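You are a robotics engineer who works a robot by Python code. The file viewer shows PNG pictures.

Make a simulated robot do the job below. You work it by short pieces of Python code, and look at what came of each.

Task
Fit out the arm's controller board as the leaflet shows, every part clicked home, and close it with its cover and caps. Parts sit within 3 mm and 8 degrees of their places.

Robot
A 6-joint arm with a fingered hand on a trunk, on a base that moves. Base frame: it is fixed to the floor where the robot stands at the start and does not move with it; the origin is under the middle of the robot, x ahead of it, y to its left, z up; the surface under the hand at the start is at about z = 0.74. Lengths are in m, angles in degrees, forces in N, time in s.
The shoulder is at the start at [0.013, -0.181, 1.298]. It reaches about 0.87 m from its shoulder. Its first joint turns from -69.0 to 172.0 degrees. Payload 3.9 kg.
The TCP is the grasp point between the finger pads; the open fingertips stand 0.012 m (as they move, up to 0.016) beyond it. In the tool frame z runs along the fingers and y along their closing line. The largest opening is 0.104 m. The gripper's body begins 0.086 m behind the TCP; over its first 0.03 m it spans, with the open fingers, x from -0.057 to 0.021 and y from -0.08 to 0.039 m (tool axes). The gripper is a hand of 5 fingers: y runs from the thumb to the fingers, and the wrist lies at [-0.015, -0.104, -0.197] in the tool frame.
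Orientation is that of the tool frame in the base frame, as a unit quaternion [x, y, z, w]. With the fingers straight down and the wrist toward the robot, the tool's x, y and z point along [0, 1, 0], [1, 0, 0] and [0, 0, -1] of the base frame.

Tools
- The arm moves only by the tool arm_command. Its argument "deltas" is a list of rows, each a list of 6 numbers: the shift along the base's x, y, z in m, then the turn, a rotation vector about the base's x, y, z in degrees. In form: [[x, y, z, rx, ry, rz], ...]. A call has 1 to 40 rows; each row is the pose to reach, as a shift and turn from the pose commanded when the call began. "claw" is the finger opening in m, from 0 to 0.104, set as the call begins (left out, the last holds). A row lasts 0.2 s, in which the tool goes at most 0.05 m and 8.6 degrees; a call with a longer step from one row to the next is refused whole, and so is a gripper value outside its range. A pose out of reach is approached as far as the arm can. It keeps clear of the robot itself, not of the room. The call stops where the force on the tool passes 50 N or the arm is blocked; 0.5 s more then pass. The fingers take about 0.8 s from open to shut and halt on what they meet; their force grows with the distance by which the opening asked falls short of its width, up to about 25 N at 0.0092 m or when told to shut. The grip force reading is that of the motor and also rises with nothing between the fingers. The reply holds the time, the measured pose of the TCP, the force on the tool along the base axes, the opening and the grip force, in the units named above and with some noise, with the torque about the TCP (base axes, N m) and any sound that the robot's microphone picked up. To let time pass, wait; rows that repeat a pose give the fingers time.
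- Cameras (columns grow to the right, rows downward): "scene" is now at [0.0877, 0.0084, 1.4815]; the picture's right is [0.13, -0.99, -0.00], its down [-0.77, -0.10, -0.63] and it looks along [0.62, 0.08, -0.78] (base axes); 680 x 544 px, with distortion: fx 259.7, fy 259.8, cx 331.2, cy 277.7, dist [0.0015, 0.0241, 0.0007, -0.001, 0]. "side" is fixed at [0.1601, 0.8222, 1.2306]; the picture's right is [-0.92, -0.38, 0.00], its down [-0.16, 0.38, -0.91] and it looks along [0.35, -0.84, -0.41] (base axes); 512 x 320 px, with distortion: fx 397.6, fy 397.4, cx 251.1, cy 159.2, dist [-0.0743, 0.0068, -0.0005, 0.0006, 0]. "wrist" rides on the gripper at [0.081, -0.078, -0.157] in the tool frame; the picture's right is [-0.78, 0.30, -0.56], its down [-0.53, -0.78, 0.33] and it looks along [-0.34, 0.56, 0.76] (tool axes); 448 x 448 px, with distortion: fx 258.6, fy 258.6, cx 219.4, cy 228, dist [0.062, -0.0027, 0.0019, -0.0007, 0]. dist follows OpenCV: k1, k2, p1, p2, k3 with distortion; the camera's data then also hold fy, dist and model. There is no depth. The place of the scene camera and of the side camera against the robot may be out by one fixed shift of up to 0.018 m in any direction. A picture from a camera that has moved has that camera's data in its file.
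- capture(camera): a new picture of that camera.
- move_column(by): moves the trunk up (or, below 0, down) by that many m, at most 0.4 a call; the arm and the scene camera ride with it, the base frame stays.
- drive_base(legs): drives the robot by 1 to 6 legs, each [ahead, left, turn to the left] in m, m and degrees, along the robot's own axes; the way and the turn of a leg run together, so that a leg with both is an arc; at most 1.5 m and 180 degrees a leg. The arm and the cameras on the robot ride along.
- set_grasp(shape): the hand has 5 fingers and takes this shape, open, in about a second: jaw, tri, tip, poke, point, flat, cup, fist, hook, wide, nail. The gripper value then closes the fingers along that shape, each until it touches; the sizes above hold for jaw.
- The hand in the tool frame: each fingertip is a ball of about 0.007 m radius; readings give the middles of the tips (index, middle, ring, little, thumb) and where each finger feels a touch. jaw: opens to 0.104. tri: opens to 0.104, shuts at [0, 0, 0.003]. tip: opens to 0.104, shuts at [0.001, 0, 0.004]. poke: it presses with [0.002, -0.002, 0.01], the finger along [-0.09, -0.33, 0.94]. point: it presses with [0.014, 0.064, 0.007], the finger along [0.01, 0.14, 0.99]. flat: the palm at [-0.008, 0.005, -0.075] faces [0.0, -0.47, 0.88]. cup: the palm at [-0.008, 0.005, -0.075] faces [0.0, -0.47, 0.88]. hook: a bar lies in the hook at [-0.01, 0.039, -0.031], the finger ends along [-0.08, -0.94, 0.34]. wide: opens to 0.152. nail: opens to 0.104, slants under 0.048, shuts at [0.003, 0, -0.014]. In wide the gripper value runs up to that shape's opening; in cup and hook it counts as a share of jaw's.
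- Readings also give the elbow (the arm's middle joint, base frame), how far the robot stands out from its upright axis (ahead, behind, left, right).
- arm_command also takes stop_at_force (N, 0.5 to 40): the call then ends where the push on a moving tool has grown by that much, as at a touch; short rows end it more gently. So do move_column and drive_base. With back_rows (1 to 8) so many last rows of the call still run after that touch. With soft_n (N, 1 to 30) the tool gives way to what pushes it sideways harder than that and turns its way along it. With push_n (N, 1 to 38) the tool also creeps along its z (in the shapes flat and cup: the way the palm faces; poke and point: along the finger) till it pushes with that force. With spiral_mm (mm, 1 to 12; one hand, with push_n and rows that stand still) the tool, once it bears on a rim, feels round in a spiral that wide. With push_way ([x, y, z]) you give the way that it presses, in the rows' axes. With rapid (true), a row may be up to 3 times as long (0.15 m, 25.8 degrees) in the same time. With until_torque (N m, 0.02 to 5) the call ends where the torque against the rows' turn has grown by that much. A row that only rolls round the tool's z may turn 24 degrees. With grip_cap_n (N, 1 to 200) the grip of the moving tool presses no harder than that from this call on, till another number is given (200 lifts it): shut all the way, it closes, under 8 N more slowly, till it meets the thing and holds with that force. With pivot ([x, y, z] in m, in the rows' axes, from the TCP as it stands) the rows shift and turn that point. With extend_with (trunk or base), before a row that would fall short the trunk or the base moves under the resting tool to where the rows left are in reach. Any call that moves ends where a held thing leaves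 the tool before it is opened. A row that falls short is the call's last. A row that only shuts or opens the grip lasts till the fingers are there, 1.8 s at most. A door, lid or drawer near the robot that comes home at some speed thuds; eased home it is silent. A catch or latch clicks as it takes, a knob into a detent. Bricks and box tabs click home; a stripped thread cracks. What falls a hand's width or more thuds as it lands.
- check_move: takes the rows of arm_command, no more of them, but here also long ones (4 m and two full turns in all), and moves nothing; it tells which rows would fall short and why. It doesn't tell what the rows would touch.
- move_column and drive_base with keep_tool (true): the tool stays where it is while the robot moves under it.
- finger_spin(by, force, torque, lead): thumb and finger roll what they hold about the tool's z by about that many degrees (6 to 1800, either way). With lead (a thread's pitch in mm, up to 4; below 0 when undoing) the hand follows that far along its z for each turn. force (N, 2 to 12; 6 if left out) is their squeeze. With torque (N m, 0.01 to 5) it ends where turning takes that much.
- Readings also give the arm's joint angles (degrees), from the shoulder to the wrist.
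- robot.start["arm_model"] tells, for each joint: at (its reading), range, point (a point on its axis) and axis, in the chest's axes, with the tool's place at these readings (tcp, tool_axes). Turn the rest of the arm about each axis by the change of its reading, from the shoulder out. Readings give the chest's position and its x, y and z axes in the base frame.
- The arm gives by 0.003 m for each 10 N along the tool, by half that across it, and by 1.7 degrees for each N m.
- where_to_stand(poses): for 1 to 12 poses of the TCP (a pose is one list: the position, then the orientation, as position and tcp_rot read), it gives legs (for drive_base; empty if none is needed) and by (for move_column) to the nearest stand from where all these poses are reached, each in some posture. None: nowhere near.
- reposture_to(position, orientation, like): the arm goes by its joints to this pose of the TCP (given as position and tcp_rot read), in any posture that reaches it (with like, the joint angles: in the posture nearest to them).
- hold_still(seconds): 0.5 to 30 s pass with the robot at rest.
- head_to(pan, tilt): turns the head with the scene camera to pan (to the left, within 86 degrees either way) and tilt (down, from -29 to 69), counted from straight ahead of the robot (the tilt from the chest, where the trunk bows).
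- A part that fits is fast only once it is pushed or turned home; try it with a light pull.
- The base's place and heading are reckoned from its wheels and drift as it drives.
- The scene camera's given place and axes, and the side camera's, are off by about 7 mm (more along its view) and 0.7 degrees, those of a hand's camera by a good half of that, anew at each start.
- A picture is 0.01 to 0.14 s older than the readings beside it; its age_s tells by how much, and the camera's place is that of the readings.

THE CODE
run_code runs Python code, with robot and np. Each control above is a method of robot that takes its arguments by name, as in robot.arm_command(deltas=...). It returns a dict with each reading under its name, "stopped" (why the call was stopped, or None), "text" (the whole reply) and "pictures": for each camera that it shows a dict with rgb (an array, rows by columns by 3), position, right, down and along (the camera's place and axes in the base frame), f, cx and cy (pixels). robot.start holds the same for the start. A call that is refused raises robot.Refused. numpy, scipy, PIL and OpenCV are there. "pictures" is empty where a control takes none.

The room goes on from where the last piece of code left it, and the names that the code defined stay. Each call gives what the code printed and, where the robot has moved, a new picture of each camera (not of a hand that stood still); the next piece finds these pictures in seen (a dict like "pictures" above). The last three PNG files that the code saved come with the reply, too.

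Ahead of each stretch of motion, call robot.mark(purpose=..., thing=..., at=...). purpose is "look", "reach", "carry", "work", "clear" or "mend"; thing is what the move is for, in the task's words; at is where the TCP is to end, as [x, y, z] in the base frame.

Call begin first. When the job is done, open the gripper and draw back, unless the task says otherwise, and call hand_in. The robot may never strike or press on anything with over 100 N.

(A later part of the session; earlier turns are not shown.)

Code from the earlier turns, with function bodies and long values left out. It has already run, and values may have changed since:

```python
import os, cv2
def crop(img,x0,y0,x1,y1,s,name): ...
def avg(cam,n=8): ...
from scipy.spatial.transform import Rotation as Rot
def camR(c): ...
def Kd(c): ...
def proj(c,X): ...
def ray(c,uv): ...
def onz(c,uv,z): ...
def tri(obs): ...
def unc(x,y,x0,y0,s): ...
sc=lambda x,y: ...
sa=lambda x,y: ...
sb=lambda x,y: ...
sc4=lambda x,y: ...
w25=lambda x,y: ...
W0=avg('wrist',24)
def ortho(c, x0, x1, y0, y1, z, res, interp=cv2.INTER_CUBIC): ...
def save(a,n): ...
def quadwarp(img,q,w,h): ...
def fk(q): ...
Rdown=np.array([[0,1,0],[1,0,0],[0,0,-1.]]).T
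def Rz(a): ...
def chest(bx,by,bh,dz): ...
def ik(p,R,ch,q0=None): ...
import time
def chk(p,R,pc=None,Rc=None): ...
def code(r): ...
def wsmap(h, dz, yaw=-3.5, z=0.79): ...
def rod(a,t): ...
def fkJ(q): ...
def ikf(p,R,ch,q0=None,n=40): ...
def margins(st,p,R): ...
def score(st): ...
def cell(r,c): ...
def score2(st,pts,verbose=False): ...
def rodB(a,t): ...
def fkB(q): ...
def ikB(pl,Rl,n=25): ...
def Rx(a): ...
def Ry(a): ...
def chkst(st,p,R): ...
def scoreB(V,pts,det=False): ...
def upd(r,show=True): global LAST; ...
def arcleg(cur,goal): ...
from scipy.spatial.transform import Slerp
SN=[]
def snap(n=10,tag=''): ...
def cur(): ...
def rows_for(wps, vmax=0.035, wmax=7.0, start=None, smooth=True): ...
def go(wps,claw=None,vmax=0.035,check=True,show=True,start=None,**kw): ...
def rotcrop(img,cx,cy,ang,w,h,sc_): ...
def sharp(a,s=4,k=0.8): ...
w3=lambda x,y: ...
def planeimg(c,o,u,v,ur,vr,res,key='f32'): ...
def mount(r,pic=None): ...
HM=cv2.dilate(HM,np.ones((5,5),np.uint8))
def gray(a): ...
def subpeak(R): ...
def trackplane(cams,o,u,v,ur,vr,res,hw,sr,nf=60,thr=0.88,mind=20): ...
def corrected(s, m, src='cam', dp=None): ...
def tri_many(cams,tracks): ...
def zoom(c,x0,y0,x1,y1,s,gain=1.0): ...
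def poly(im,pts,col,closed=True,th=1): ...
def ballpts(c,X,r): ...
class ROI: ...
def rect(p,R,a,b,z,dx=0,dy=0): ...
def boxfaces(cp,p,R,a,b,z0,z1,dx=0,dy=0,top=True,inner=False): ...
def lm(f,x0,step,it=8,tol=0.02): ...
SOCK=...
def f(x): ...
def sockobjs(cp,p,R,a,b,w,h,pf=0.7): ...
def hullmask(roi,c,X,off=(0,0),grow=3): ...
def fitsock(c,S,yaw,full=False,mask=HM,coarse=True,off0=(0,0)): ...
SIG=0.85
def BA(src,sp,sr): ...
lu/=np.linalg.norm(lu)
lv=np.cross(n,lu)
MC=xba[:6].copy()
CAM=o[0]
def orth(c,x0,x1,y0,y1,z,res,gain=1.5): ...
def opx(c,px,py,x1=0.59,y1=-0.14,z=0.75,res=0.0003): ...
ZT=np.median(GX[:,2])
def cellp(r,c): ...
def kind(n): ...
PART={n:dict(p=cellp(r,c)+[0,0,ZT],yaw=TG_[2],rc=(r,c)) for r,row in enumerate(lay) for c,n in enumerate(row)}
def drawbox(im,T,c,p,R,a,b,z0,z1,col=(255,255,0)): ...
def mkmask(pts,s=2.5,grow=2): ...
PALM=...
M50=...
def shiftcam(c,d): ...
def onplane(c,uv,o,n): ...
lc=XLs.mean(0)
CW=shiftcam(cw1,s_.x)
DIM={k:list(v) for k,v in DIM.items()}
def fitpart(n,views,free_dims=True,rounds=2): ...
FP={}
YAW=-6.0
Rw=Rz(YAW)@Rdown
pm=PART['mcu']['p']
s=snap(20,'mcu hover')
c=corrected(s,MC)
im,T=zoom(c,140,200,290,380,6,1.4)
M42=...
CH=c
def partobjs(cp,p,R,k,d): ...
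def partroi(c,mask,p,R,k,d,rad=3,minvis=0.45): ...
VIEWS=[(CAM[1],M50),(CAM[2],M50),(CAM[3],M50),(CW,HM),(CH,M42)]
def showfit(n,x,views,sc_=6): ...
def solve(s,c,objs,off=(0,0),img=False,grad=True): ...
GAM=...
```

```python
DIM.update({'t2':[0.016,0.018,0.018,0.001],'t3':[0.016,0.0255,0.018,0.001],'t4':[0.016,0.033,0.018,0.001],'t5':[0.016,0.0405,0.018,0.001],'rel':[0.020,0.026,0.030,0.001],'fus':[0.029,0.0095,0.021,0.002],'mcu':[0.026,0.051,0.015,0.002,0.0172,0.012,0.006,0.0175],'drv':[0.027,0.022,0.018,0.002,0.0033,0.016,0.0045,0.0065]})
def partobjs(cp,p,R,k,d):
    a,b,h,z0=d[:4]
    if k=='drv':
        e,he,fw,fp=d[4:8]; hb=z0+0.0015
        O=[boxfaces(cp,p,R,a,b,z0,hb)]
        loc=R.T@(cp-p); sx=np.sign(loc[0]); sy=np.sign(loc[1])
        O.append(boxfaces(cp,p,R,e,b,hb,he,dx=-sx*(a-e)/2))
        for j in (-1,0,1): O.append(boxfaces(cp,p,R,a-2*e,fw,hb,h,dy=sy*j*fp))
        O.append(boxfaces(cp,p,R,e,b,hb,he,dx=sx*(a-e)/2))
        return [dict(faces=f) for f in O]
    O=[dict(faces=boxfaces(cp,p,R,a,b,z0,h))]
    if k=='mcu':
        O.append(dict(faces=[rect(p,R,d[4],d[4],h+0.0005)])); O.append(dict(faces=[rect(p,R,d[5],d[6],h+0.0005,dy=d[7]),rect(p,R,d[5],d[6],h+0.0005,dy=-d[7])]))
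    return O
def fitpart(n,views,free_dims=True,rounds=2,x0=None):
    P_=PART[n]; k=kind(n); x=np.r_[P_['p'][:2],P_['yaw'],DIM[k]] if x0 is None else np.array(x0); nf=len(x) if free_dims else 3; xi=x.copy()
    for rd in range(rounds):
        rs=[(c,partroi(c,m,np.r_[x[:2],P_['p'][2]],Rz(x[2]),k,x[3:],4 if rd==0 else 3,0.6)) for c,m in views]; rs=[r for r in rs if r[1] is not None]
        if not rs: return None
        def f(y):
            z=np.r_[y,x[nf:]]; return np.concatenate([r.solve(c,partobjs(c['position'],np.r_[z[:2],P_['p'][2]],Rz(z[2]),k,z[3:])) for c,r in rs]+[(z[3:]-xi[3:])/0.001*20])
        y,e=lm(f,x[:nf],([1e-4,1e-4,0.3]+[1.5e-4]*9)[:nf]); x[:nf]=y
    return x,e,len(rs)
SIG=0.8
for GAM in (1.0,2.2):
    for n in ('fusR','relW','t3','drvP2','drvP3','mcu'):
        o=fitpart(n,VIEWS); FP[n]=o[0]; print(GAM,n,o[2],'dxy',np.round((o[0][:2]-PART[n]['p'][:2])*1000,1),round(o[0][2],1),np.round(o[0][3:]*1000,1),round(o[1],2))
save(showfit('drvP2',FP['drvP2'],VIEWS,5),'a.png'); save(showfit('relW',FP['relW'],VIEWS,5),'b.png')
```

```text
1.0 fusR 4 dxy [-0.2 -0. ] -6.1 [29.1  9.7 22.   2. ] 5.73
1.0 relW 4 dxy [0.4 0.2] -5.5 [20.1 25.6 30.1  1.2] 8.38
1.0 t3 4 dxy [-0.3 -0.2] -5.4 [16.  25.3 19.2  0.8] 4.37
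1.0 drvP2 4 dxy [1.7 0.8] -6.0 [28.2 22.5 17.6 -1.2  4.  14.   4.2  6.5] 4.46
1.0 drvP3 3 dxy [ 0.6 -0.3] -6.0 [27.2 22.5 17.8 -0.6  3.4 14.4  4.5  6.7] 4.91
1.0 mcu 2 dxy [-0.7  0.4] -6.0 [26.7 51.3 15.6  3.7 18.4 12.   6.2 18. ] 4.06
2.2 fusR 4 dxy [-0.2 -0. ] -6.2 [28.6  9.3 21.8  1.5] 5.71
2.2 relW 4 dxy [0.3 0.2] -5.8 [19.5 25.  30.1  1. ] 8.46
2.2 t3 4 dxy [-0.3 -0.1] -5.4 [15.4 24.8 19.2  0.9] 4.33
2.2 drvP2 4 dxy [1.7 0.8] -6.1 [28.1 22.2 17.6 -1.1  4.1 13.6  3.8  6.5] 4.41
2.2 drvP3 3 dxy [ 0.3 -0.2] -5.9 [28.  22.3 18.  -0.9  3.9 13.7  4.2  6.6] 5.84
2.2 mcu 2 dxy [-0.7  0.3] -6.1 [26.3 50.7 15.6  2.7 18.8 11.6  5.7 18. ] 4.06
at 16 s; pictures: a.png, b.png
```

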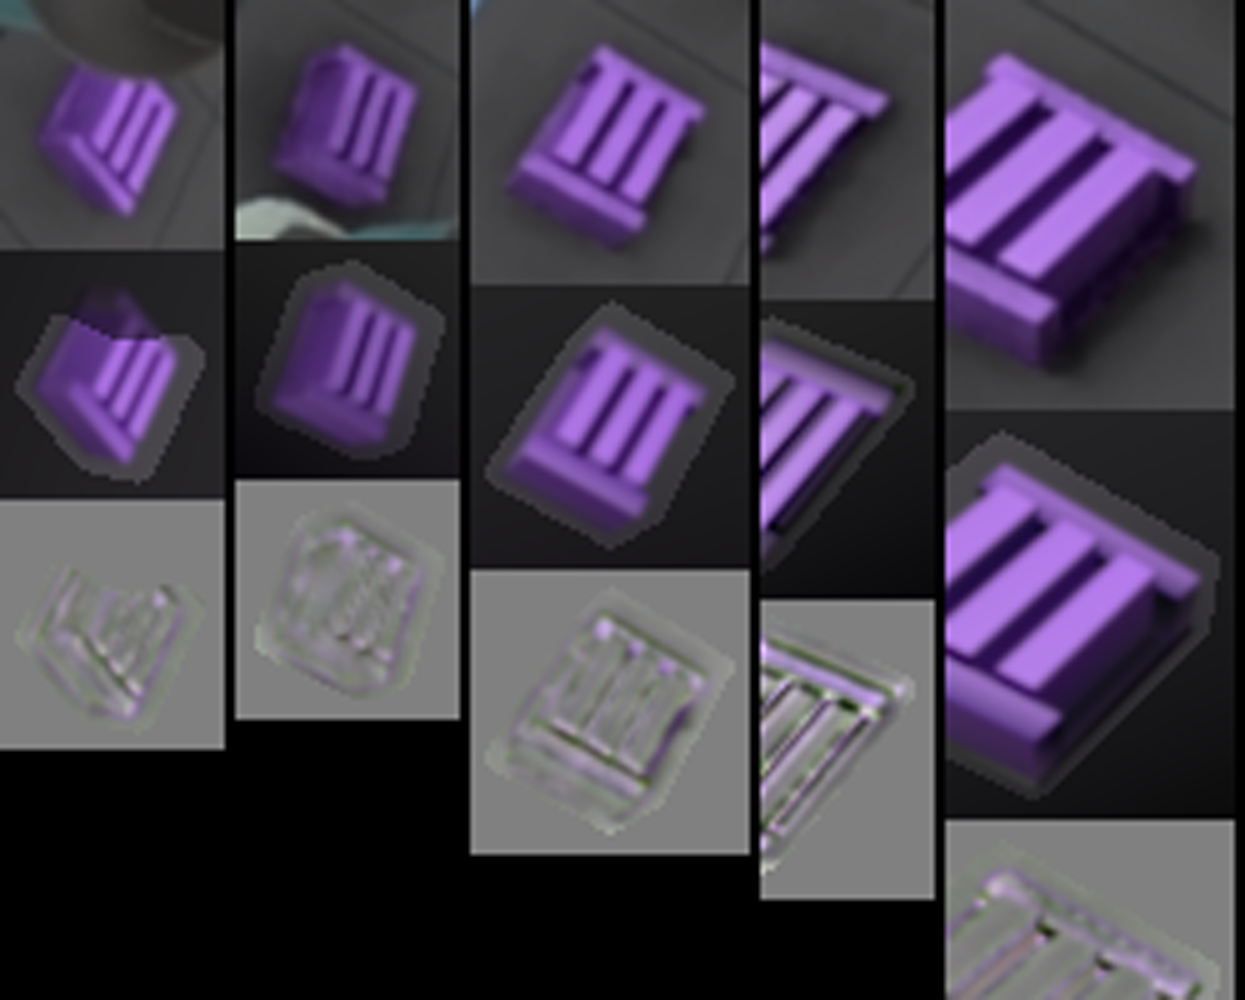

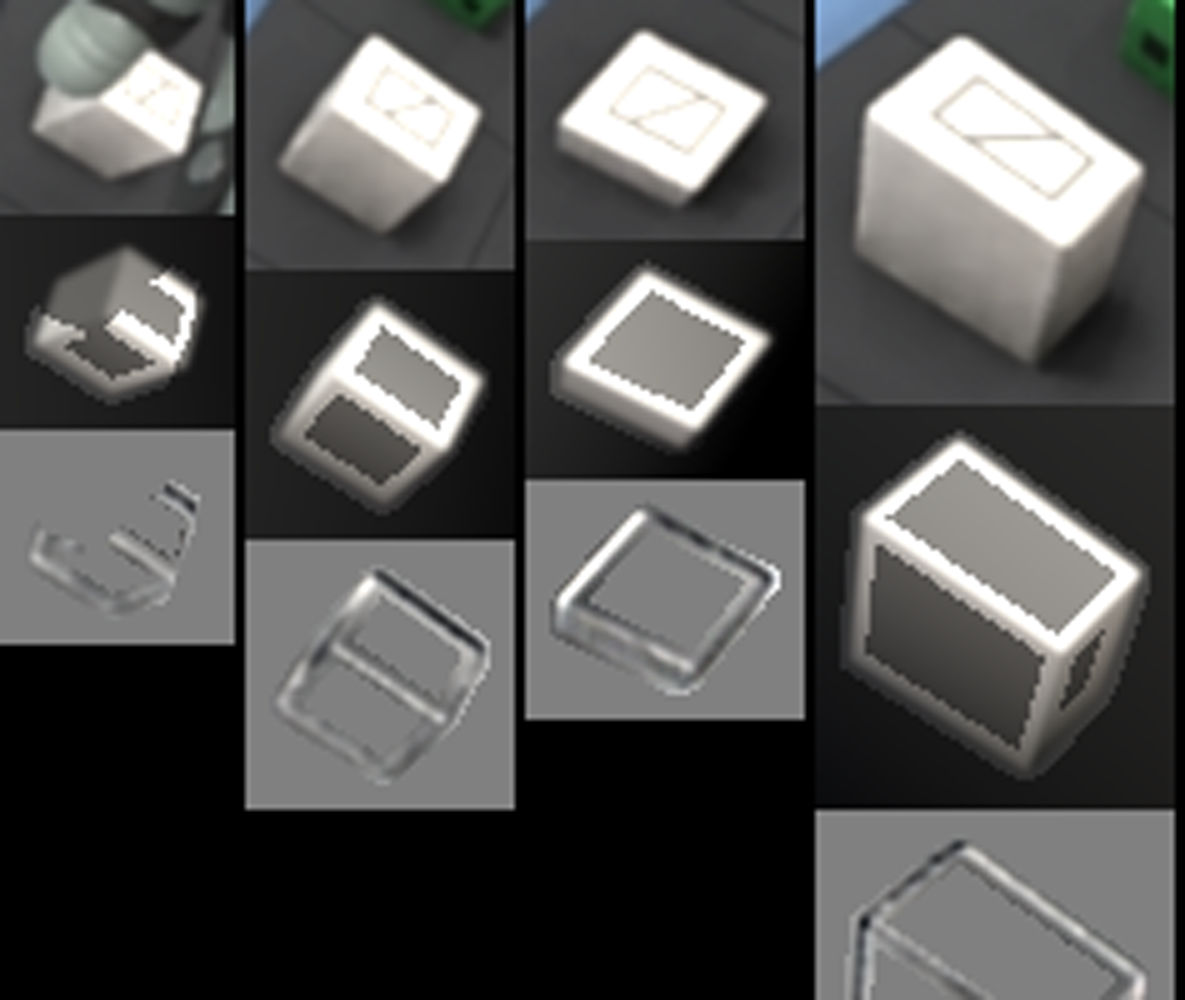

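```python
GAM=1.0; SIG=0.85
DIM.update({'t2':[0.016,0.018,0.0185,0.001],'t3':[0.016,0.0255,0.0185,0.001],'t4':[0.016,0.033,0.0185,0.001],'t5':[0.016,0.0407,0.0185,0.001],'rel':[0.020,0.026,0.030,0.001],'fus':[0.0292,0.0097,0.0215,0.0015],'mcu':[0.0265,0.0512,0.0156,0.003,0.0184,0.012,0.0062,0.018],'drv':[0.028,0.0223,0.0177,0.0,0.004,0.014,0.0043,0.0065]})
def tcp_true(c): return c['pt'],c['Rt']
def moveto(p,R,c,n=None,**kw):
    # short straight move computed from the camera-derived tool pose c
    return go([(p,R)],start=(c['pt'],c['Rt']),**kw)
o=fitpart('mcu',[(CH,M42)],False); print(o)
pg=np.r_[o[0][:2],ZT+0.0128]+Rw@[-0.0003,0.0006,0]
r=moveto(pg,Rw,CH,vmax=0.01,stop_at_force=4)
s=snap(12,'mcu down'); c=corrected(s,MC); print(pg,c['pt'],np.degrees(Rot.from_matrix(c['Rt']@Rw.T).as_rotvec()))
CD=c; print(fitpart('mcu',[(c,M42)],False))
im,T=zoom(c,140,200,290,380,6,1.4); save(im,'b.png')
```

```text
(array([ 0.3976, -0.3206, -5.6839,  0.0265,  0.0512,  0.0156,  0.003 ,  0.0184,  0.012 ,  0.0062,  0.018 ]), np.float64(3.6372136137606454), 1)
{'t': 17.6, 'stopped': None, 'position': [0.3983, -0.3189, 0.7687], 'tcp_rot': [0.743, 0.67, 0.001, -0.002], 'force': [-0.2, 0.2, 0.0], 'finger_gap': 0.0403, 'gripper_force': 0.2} joints allow a turn about the tool's z of: [110.0, -60.0]
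[ 0.3982 -0.321   0.7689] [ 0.3999 -0.3194  0.7689] [0.1917 0.0777 0.1684]
(array([ 0.3987, -0.3198, -5.9314,  0.0265,  0.0512,  0.0156,  0.003 ,  0.0184,  0.012 ,  0.0062,  0.018 ]), np.float64(4.120402302948956), 1)
at 18 s; pictures: scene, wrist, side, b.png
```

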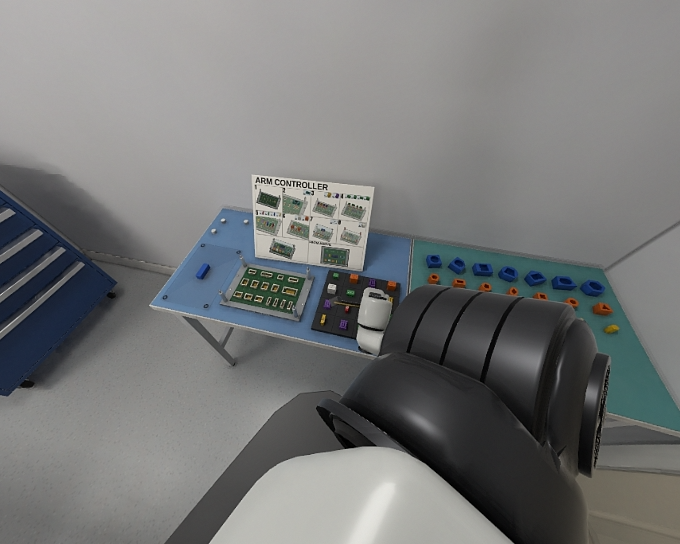

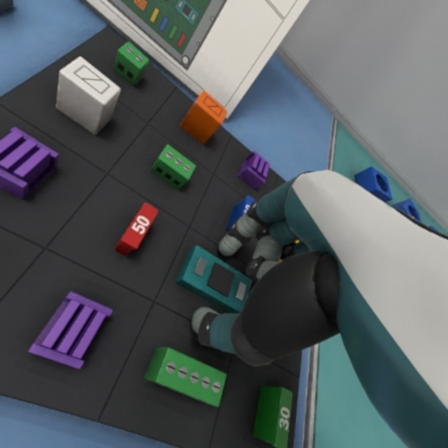

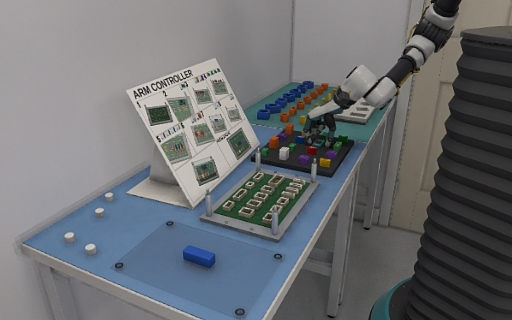

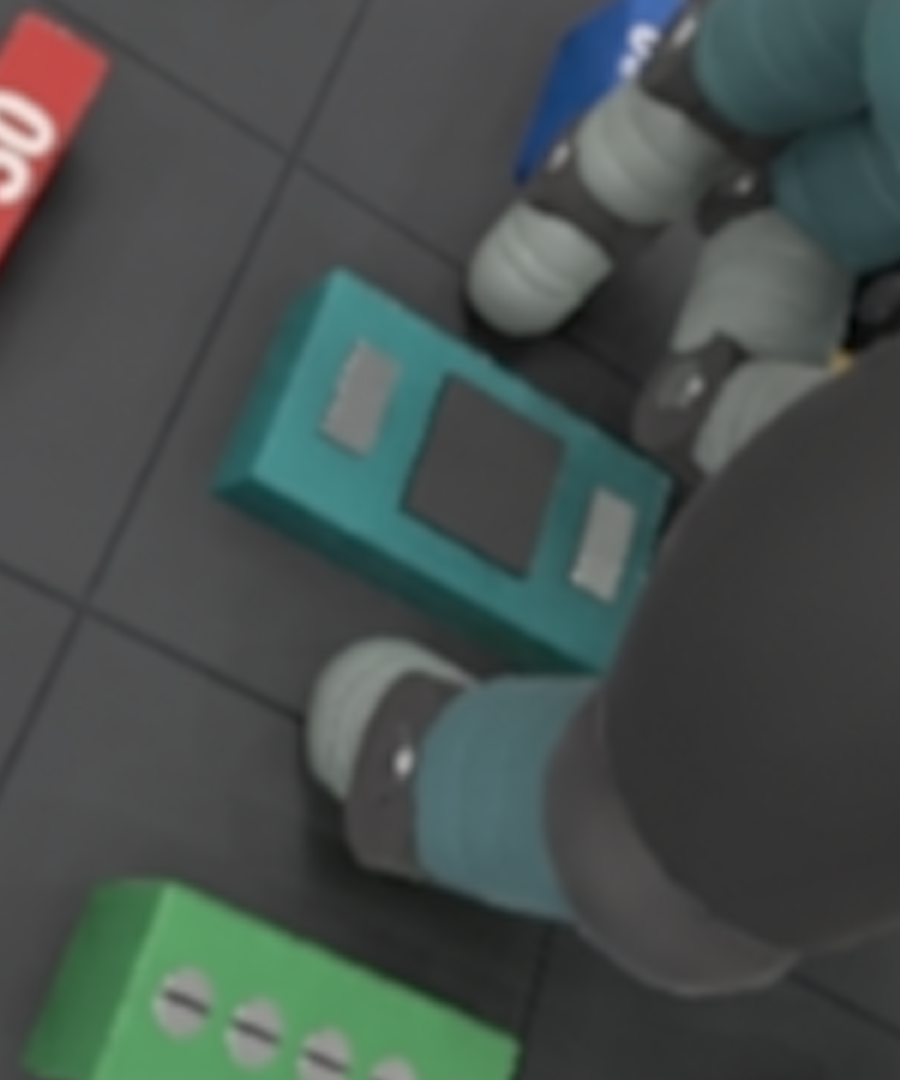

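```python
r=upd(robot.arm_command(deltas=[[0,0,0,0,0,0]],claw=0.0,grip_cap_n=20)); print(r['text'])
s=snap(12,'mcu closed'); c=corrected(s,MC); CC=c; print(c['pt'],np.degrees(Rot.from_matrix(c['Rt']@Rw.T).as_rotvec()))
im,T=zoom(c,140,200,290,380,6,1.4); drawbox(im,T,c,np.array([0.3987,-0.3198,ZT]),Rz(-6),0.0265,0.0512,0.003,0.0156)
for t_ in s['tips'][[0,4]]: poly(im,T(ballpts(c,c['pt']+c['Rt']@t_,0.007)),(255,0,0))
save(im,'b.png')
```

```text
{'t': 19.1, 'stopped': None, 'position': [0.3981, -0.3194, 0.7685], 'tcp_rot': [0.743, 0.67, 0.001, -0.002], 'force': [-0.4, 0.1, -0.1], 'finger_gap': 0.0212, 'gripper_force': 20.4} mean force: [0.15, -0.02, 0.03] touch: [[0.0004, 0.0138, 0.0038], -, -, -, [-0.0007, -0.013, 0.0036]] joints allow a turn about the tool's z of: [110.0, -60.0]
t: 19.1
position: [0.3981, -0.3194, 0.7685]
tcp_rot: [0.743, 0.67, 0.001, -0.002]
force: [-0.4, 0.1, -0.1]
mean force: [0.15, -0.02, 0.03]
wrist_torque: [0.01, -0.01, 0.03]
finger_gap: 0.0212
gripper_force: 20.4
shape: tip
fingertips: [[0.0003, 0.0173, 0.0035], [-0.0076, -0.0025, -0.0522], [-0.0239, -0.0067, -0.0607], [-0.036, -0.0082, -0.0661], [0.0002, -0.0183, 0.0034]]
touch: [[0.0004, 0.0138, 0.0038], -, -, -, [-0.0007, -0.013, 0.0036]]
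joint angles: [-32.7, 28.8, 0.0, 97.8, -15.3, -56.6, 89.8]
elbow: [0.1084, -0.5395, 1.0899]
joints allow a turn about the tool's z of: [110.0, -60.0]
trunk travel left (down, up): [-0.449, 0.008]
robot x, y, heading: [-0.114, -0.2616, 58.2]
stands out: [0.284, 0.314, 0.284, 0.521]
chest position: [-0.1288, -0.2884, 1.3455]
chest axes: [[0.5282, 0.8491, 0.0007], [-0.8491, 0.5282, 0.0033], [0.0024, -0.0023, 1.0]]
head pan, tilt: [-50.0, 54.1]
[ 0.3997 -0.32    0.7687] [0.1817 0.0571 0.1488]
at 19 s; pictures: scene, wrist, side, b.png
```

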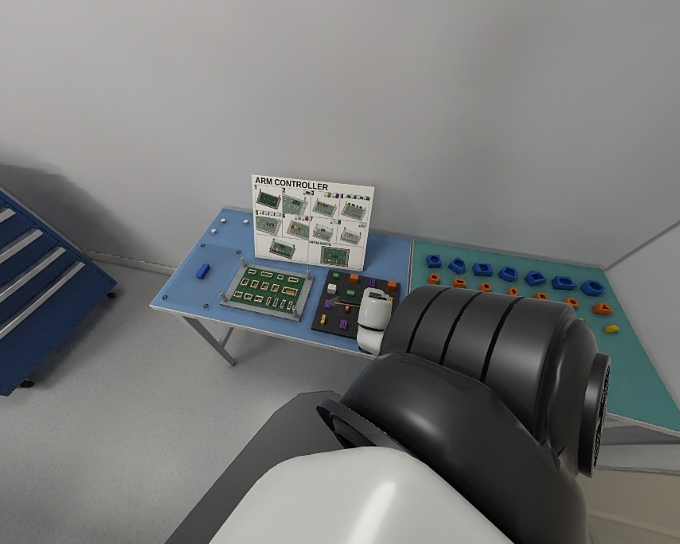

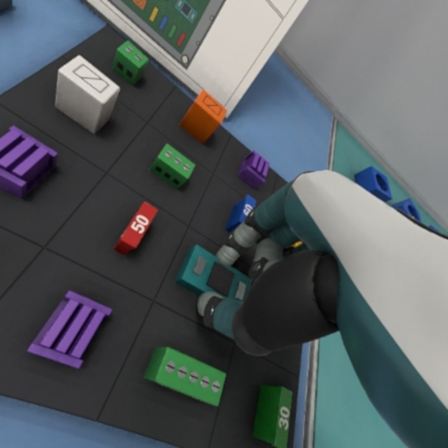

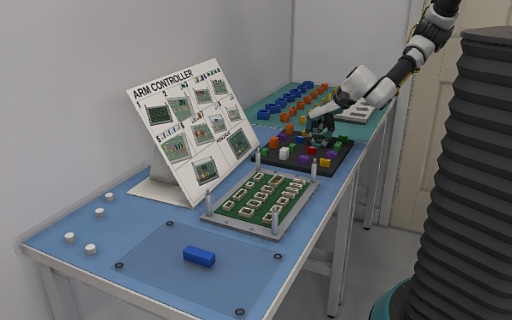

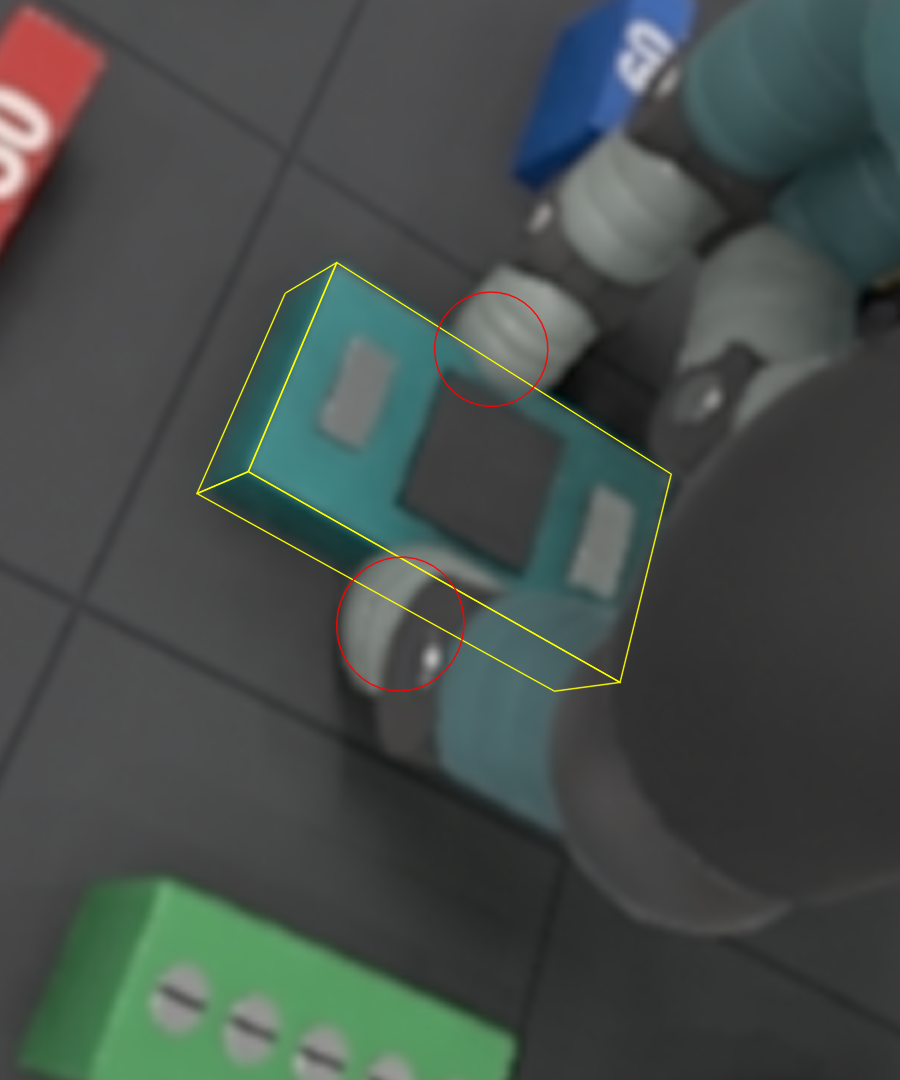

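```python
def path_rows(start,wps,vmax=0.04,acc=0.012,v0=0.007,v1=0.006,rnd=0.02,wmax=7.5):
    # flowing path through waypoints (p,R): corners rounded, speed ramps up and down
    pc,Rc=start; P=[np.array(pc,float)]+[np.array(w[0],float) for w in wps]; RR=Rot.from_matrix([Rc]+[w[1] for w in wps])
    pts=[P[0]]; par=[0.]
    for i in range(1,len(P)-1):
        a=P[i]-P[i-1]; b=P[i+1]-P[i]; la,lb=np.linalg.norm(a),np.linalg.norm(b); r=min(rnd,0.45*la,0.45*lb)
        for t in np.linspace(0,1,9):
            pts.append((1-t)**2*(P[i]-a/la*r)+2*t*(1-t)*P[i]+t*t*(P[i]+b/lb*r)); par.append(i-(1-t)*r/la*(1-t)+t*t*r/lb)
    pts.append(P[-1]); par.append(len(P)-1.); pts=np.array(pts); par=np.array(par); sl=Slerp(np.arange(len(P)),RR); rr=sl(par)
    ds=np.maximum(np.linalg.norm(np.diff(pts,axis=0),axis=1),np.degrees((rr[1:]*rr[:-1].inv()).magnitude())/wmax*vmax); S=np.r_[0,np.cumsum(ds+1e-9)]
    for n in range(1,41):
        k=np.arange(n); v=np.minimum(np.minimum(v0+acc*k,v1+acc*(n-1-k)),vmax)
        if v.sum()>=S[-1]: break
    s=np.minimum(np.cumsum(v)*S[-1]/v.sum(),S[-1])
    pp=np.stack([np.interp(s,S,pts[:,k]) for k in range(3)],1); rq=sl(np.interp(s,S,par))
    return [list(map(float,pp[i]-P[0]))+list(map(float,np.degrees((rq[i]*RR[0].inv()).as_rotvec()))) for i in range(n)]
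def fly(wps,start=None,claw=None,check=True,show=True,pk={},**kw):
    rows=path_rows(cur() if start is None else start,wps,**pk)
    if check:
        c=robot.check_move(deltas=rows)['text']
        if not c.startswith('every'): print('CHECK:',c); raise RuntimeError('reach')
    if claw is not None: kw['claw']=float(claw)
    return upd(robot.arm_command(deltas=rows,**kw),show)
ps=SOCK['mcu']['p']; print(ps)
robot.mark(purpose='carry',thing='controller module (step 2)',at=[float(ps[0]),float(ps[1]),0.776])
p1=CC['pt']
r=fly([(p1+[0,0,0.05],Rw),([ps[0],ps[1],0.825],Rw),([ps[0]+0.0005,ps[1],0.795],Rw)],start=(CC['pt'],CC['Rt'])); print(r['text'])
s=snap(20,'mcu over'); c=corrected(s,MC); CO=c; print(c['pt'],np.degrees(Rot.from_matrix(c['Rt']@Rw.T).as_rotvec()))
im,T=zoom(c,0,0,448,448,2.5,1.2); save(im,'a.png')
im,T=zoom(c,140,200,290,380,6,1.4); save(im,'b.png')
crop(avg('side',6)['rgb'],230,120,340,220,9,'c.png')
```

```text
[ 0.451  -0.0517  0.7633]
{'t': 22.7, 'stopped': None, 'position': [0.4504, -0.0522, 0.7958], 'tcp_rot': [0.743, 0.67, 0.0, -0.002], 'force': [-0.1, 0.5, -0.1], 'finger_gap': 0.0211, 'gripper_force': 19.7} touch: [[0.0003, 0.014, 0.0043], -, -, -, [-0.0002, -0.0127, 0.0034]] joints allow a turn about the tool's z of: [60.0, -140.0]
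t: 22.7
position: [0.4504, -0.0522, 0.7958]
tcp_rot: [0.743, 0.67, 0.0, -0.002]
force: [-0.1, 0.5, -0.1]
wrist_torque: [-0.02, 0.0, 0.01]
finger_gap: 0.0211
gripper_force: 19.7
shape: tip
fingertips: [[0.0003, 0.0173, 0.0035], [-0.008, -0.0014, -0.0589], [-0.0255, -0.0035, -0.0658], [-0.0377, -0.0063, -0.0705], [0.0002, -0.0183, 0.0034]]
touch: [[0.0003, 0.014, 0.0043], -, -, -, [-0.0002, -0.0127, 0.0034]]
joint angles: [13.7, 6.2, 0.0, 67.5, -29.4, -66.1, 72.0]
elbow: [0.13, -0.276, 1.0336]
joints allow a turn about the tool's z of: [60.0, -140.0]
trunk travel left (down, up): [-0.449, 0.008]
robot x, y, heading: [-0.114, -0.2616, 58.2]
stands out: [0.513, 0.314, 0.284, 0.423]
chest position: [-0.1286, -0.286, 1.345]
chest axes: [[0.5282, 0.8491, -0.0011], [-0.8491, 0.5282, 0.0025], [0.0027, -0.0004, 1.0]]
head pan, tilt: [-50.0, 54.1]
[ 0.4507 -0.0519  0.7951] [-0.0067 -0.0199  0.1309]
at 23 s; pictures: scene, wrist, side, a.png, b.png, c.png
```

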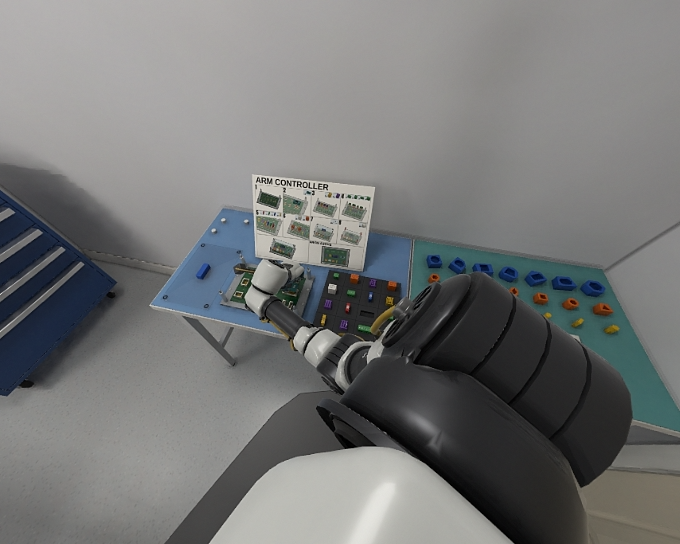

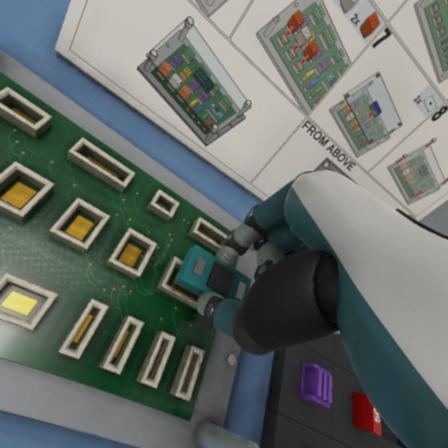

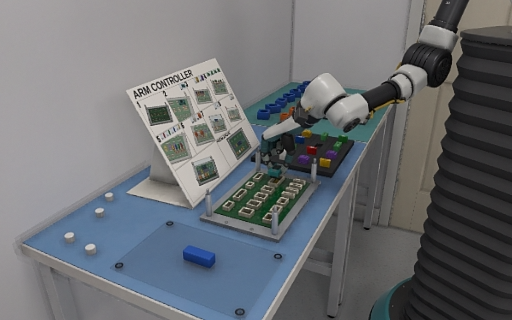

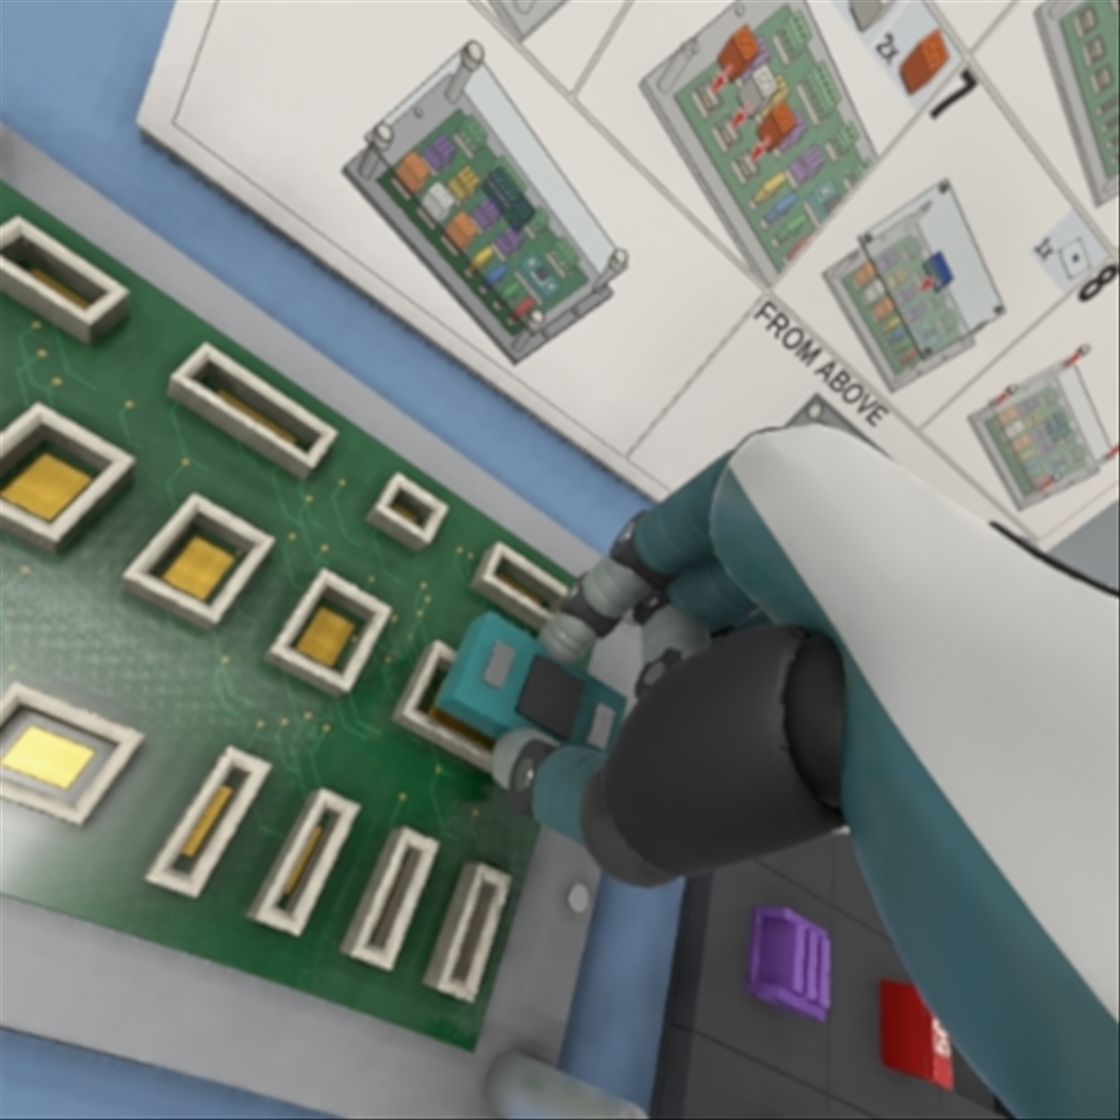

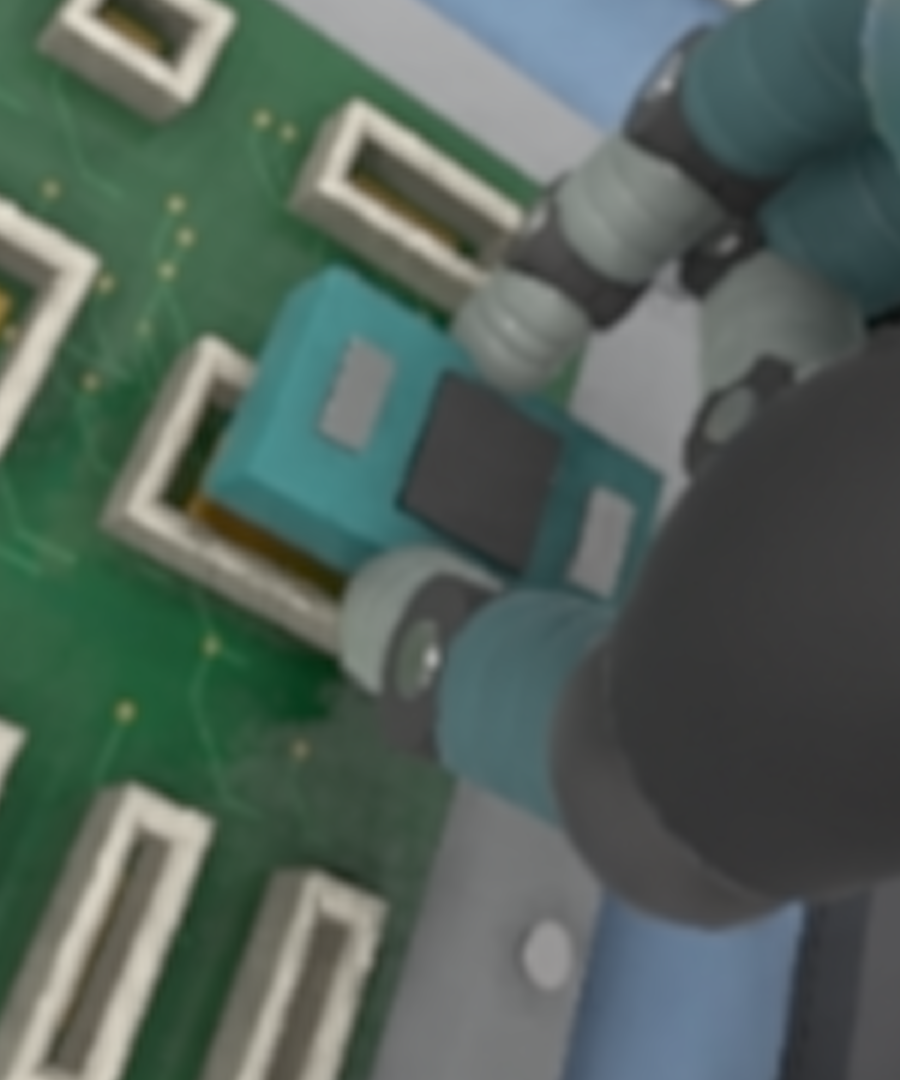

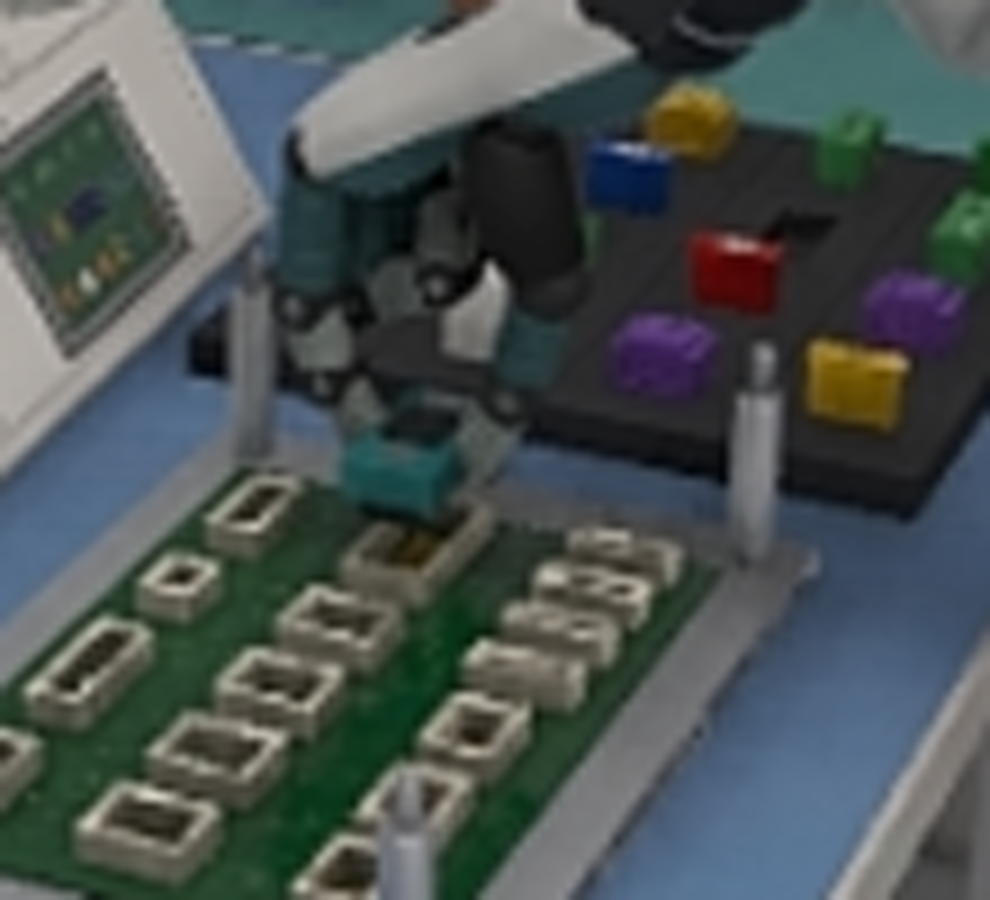

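```python
def zpts(pts,x0=140,y0=200,s=6): return [((x/s+x0+.5)*2.5-.5,(y/s+y0+.5)*2.5-.5) for x,y in pts]
M21=mkmask([(640,600),(610,632),(590,640),(575,662),(555,660),(538,640),(548,618),(570,588),(585,575),(610,550),(612,530),(640,510),(665,487)]+PALM[:-3]+[(740,865),(690,875),(655,888),(620,880),(585,850),(540,828),(510,810),(492,775),(495,742),(525,724),(560,745),(605,748),(625,715),(635,690),(638,640)])
SDIM={'t3':(0.0172,0.0288),'t5':(0.0172,0.0445),'t2':(0.0172,0.0212),'t4':(0.0172,0.0365),'d':(0.029,0.024),'m':(0.026,0.0525),'r':(0.021,0.028),'f':(0.031,0.0118)}
for k,S in SOCK.items():
    S['a'],S['b']=SDIM[k] if k in SDIM else SDIM[k[0]]; S['p'][2]=0.7635
SOCK['t3']['p'][:2]=[0.5145,0.1035]
SW=0.0034;SH=0.0085;PF=0.64
for k in ('t5','t2','d3','d4','f1','f2','f3','f4'):
    o=fitsock(CO,SOCK[k],-6,full=True,mask=M21); print(k,np.round(o[0][:2],2),np.round(o[0][2:6]*1000,1),np.round(o[0][6:],2),round(o[1],1))
save(sharp(rotcrop(CO['rgb'],300,60,50,1200,900,9),8),'a.png')
```

```text
t5 [-0.13 -0.01] [16.6 43.2  3.5  8.2] [0.68 0.83] 7.1
t2 [-0.24  0.8 ] [16.7 20.8  3.5  8.1] [0.64 0.84] 6.7
d3 [-0.38  0.66] [28.6 23.3  3.2  9.1] [0.66 0.87] 7.5
d4 [-0.38  0.51] [28.7 23.6  3.3  8.6] [0.66 0.98] 6.8
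f1 [-0.41  0.53] [30.6 11.4  3.1  9.3] [0.65 0.97] 7.1
f2 [-0.29  1.11] [30.7 11.5  3.2  8.6] [0.65 0.94] 7.1
f3 [0.08 0.81] [30.6 11.4  3.3  8.4] [1.09 0.86] 6.3
f4 [0.29 0.93] [30.7 11.4  3.4  8.5] [0.89 0.89] 6.0
at 23 s; pictures: a.png
```

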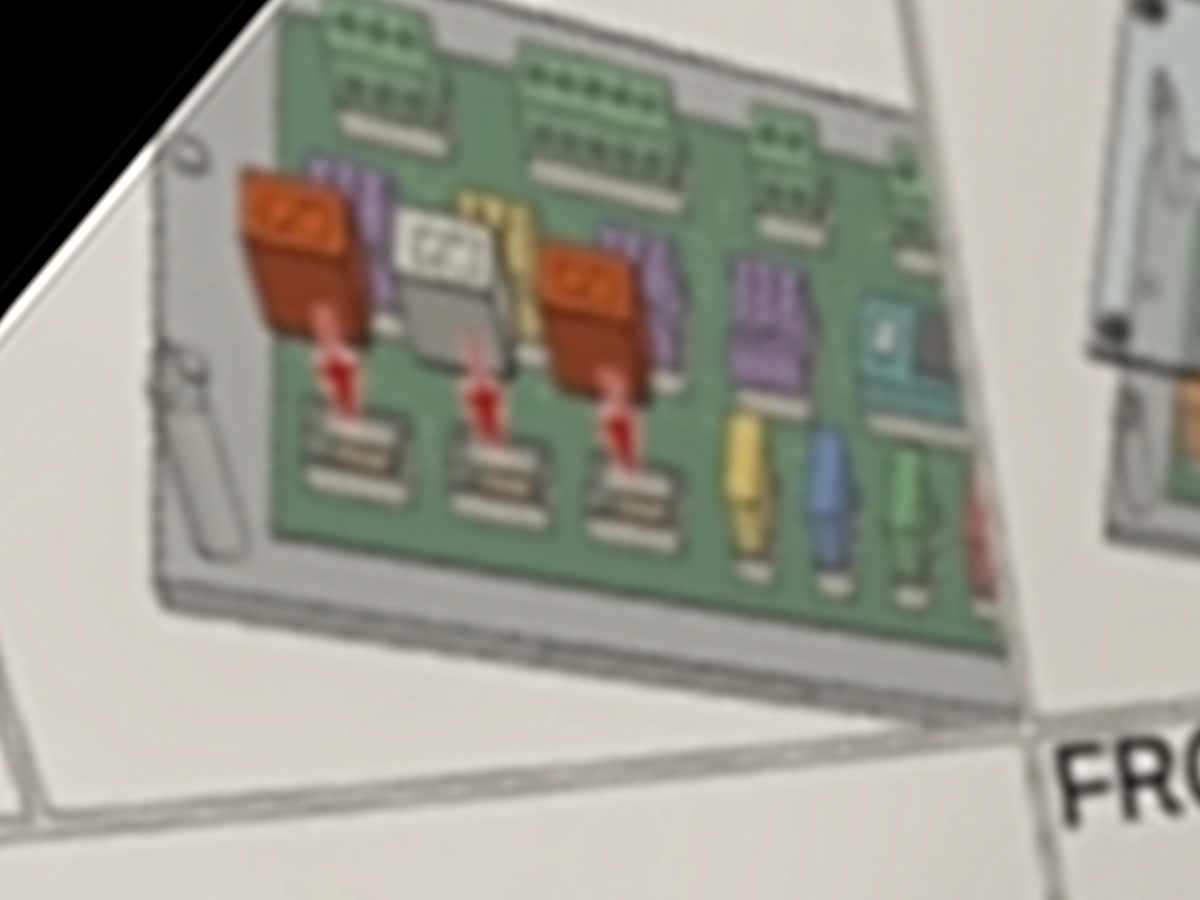

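```python
SDIM={'t3':(0.0167,0.0283),'t5':(0.0167,0.0434),'t2':(0.0167,0.0208),'t4':(0.0167,0.0358),'d':(0.0287,0.0235),'m':(0.026,0.0518),'r':(0.0207,0.0276),'f':(0.0307,0.0114)}
for k,S in SOCK.items(): S['a'],S['b']=SDIM[k] if k in SDIM else SDIM[k[0]]
SW=0.0033;SH=0.0085;PF=0.66;SIG=0.87
def polymask(c,X,grow=2):
    m=np.zeros((448,448),np.uint8); cv2.fillConvexPoly(m,cv2.convexHull(np.int32(proj(c,np.reshape(X,(-1,3)))*16)),1,8,4)
    return cv2.dilate(m,cv2.getStructuringElement(cv2.MORPH_ELLIPSE,(2*grow+1,2*grow+1)))
def boxX(p,R,k): d=DIM[k]; return np.array([rect(p,R,d[0],d[1],z) for z in (d[3],d[2])])
inh=CO['pt']-CC['pt']+np.array([0.3987,-0.3198,ZT])
MO=M21|polymask(CO,boxX(inh,Rz(-6),'mcu'),3)
RAW=[SN[0],SN[1],SN[2],SN[3],W0,SN[4],SN[5],SN[7]]; print([s.get('tag') for s in RAW])
CUR=[CAM[0],CAM[1],CAM[2],CAM[3],CW,CH,CD,CO]; MSK=[HM,M50,M50,M50,HM,M42,M42,MO]
def partoff(c,mask,n,p,yaw,minvis=0.7):
    k=kind(n); R=Rz(yaw); r=partroi(c,mask,p,R,k,DIM[k],4,minvis)
    if r is None: return None
    ob=partobjs(c['position'],p,R,k,DIM[k]); x,e=lm(lambda x:r.solve(c,ob,x),[0,0],0.1)
    return proj(c,p+[0,0,DIM[k][2]*0.8])+x,e,x
def gather():
    OS={};OP={}
    for j,(c,m) in enumerate(zip(CUR,MSK)):
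        for k,S in SOCK.items():
            o=fitsock(c,S,-6.0,mask=m,coarse=False)
            if o is not None and np.abs(o[0]).max()<3 and o[1]<11: OS.setdefault(k,{})[j]=proj(c,S['p'])+o[0]
        for n,P_ in PART.items():
            if n=='mcu' and j==7: continue
            o=partoff(c,m,n,P_['p'],P_['yaw'])
            if o is not None and np.abs(o[2]).max()<3: OP.setdefault(n,{})[j]=o[0]
    return OS,OP
t=time.time(); OS,OP=gather()
trL=trackplane(CUR,lc,lu,lv,(-0.26,0.26),(-0.14,0.2),0.0004,22,8,nf=60,thr=0.93,mind=32)
print(time.time()-t,len(trL),{k:list(v) for k,v in OS.items()},{k:list(v) for k,v in OP.items()})
```

```text
['A0', 'A1', 'A2', 'A3b', None, 'mcu hover', 'mcu down', 'mcu over']
26.16191339492798 119 {'t3': [0, 1], 't5': [0, 1, 2, 7], 'd1': [0, 1], 'd2': [0, 1, 7], 'd3': [0, 1, 2, 7], 'r1': [0, 1], 'r2': [0, 1], 'r3': [0, 1, 7], 'f1': [0, 1, 2, 7], 'f2': [0, 1, 2, 7], 'f3': [0, 1, 2, 7], 'f4': [0, 1, 2, 7], 't2': [1, 2, 7], 't4': [1, 2, 3, 7], 'd4': [1, 2, 7], 'mcu': [1, 2]} {'drvP1': [1, 4, 5, 6], 't3': [1, 3, 4, 5, 6], 'fusB': [1, 4, 5], 'drvY': [1], 'drvP2': [1, 2, 3, 5, 7], 'fusR': [1, 3, 4, 5, 6, 7], 'fusY': [1, 3], 't4': [2, 4], 'drvP3': [2, 3, 5], 't5': [2, 3, 5, 6], 'fusG': [2, 3, 5, 6], 't2': [3, 4, 5, 6], 'relO1': [3, 4, 5, 6], 'relW': [3, 4, 5, 6], 'mcu': [4, 5, 6]}
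at 23 s; pictures: none, as the robot has not moved
```

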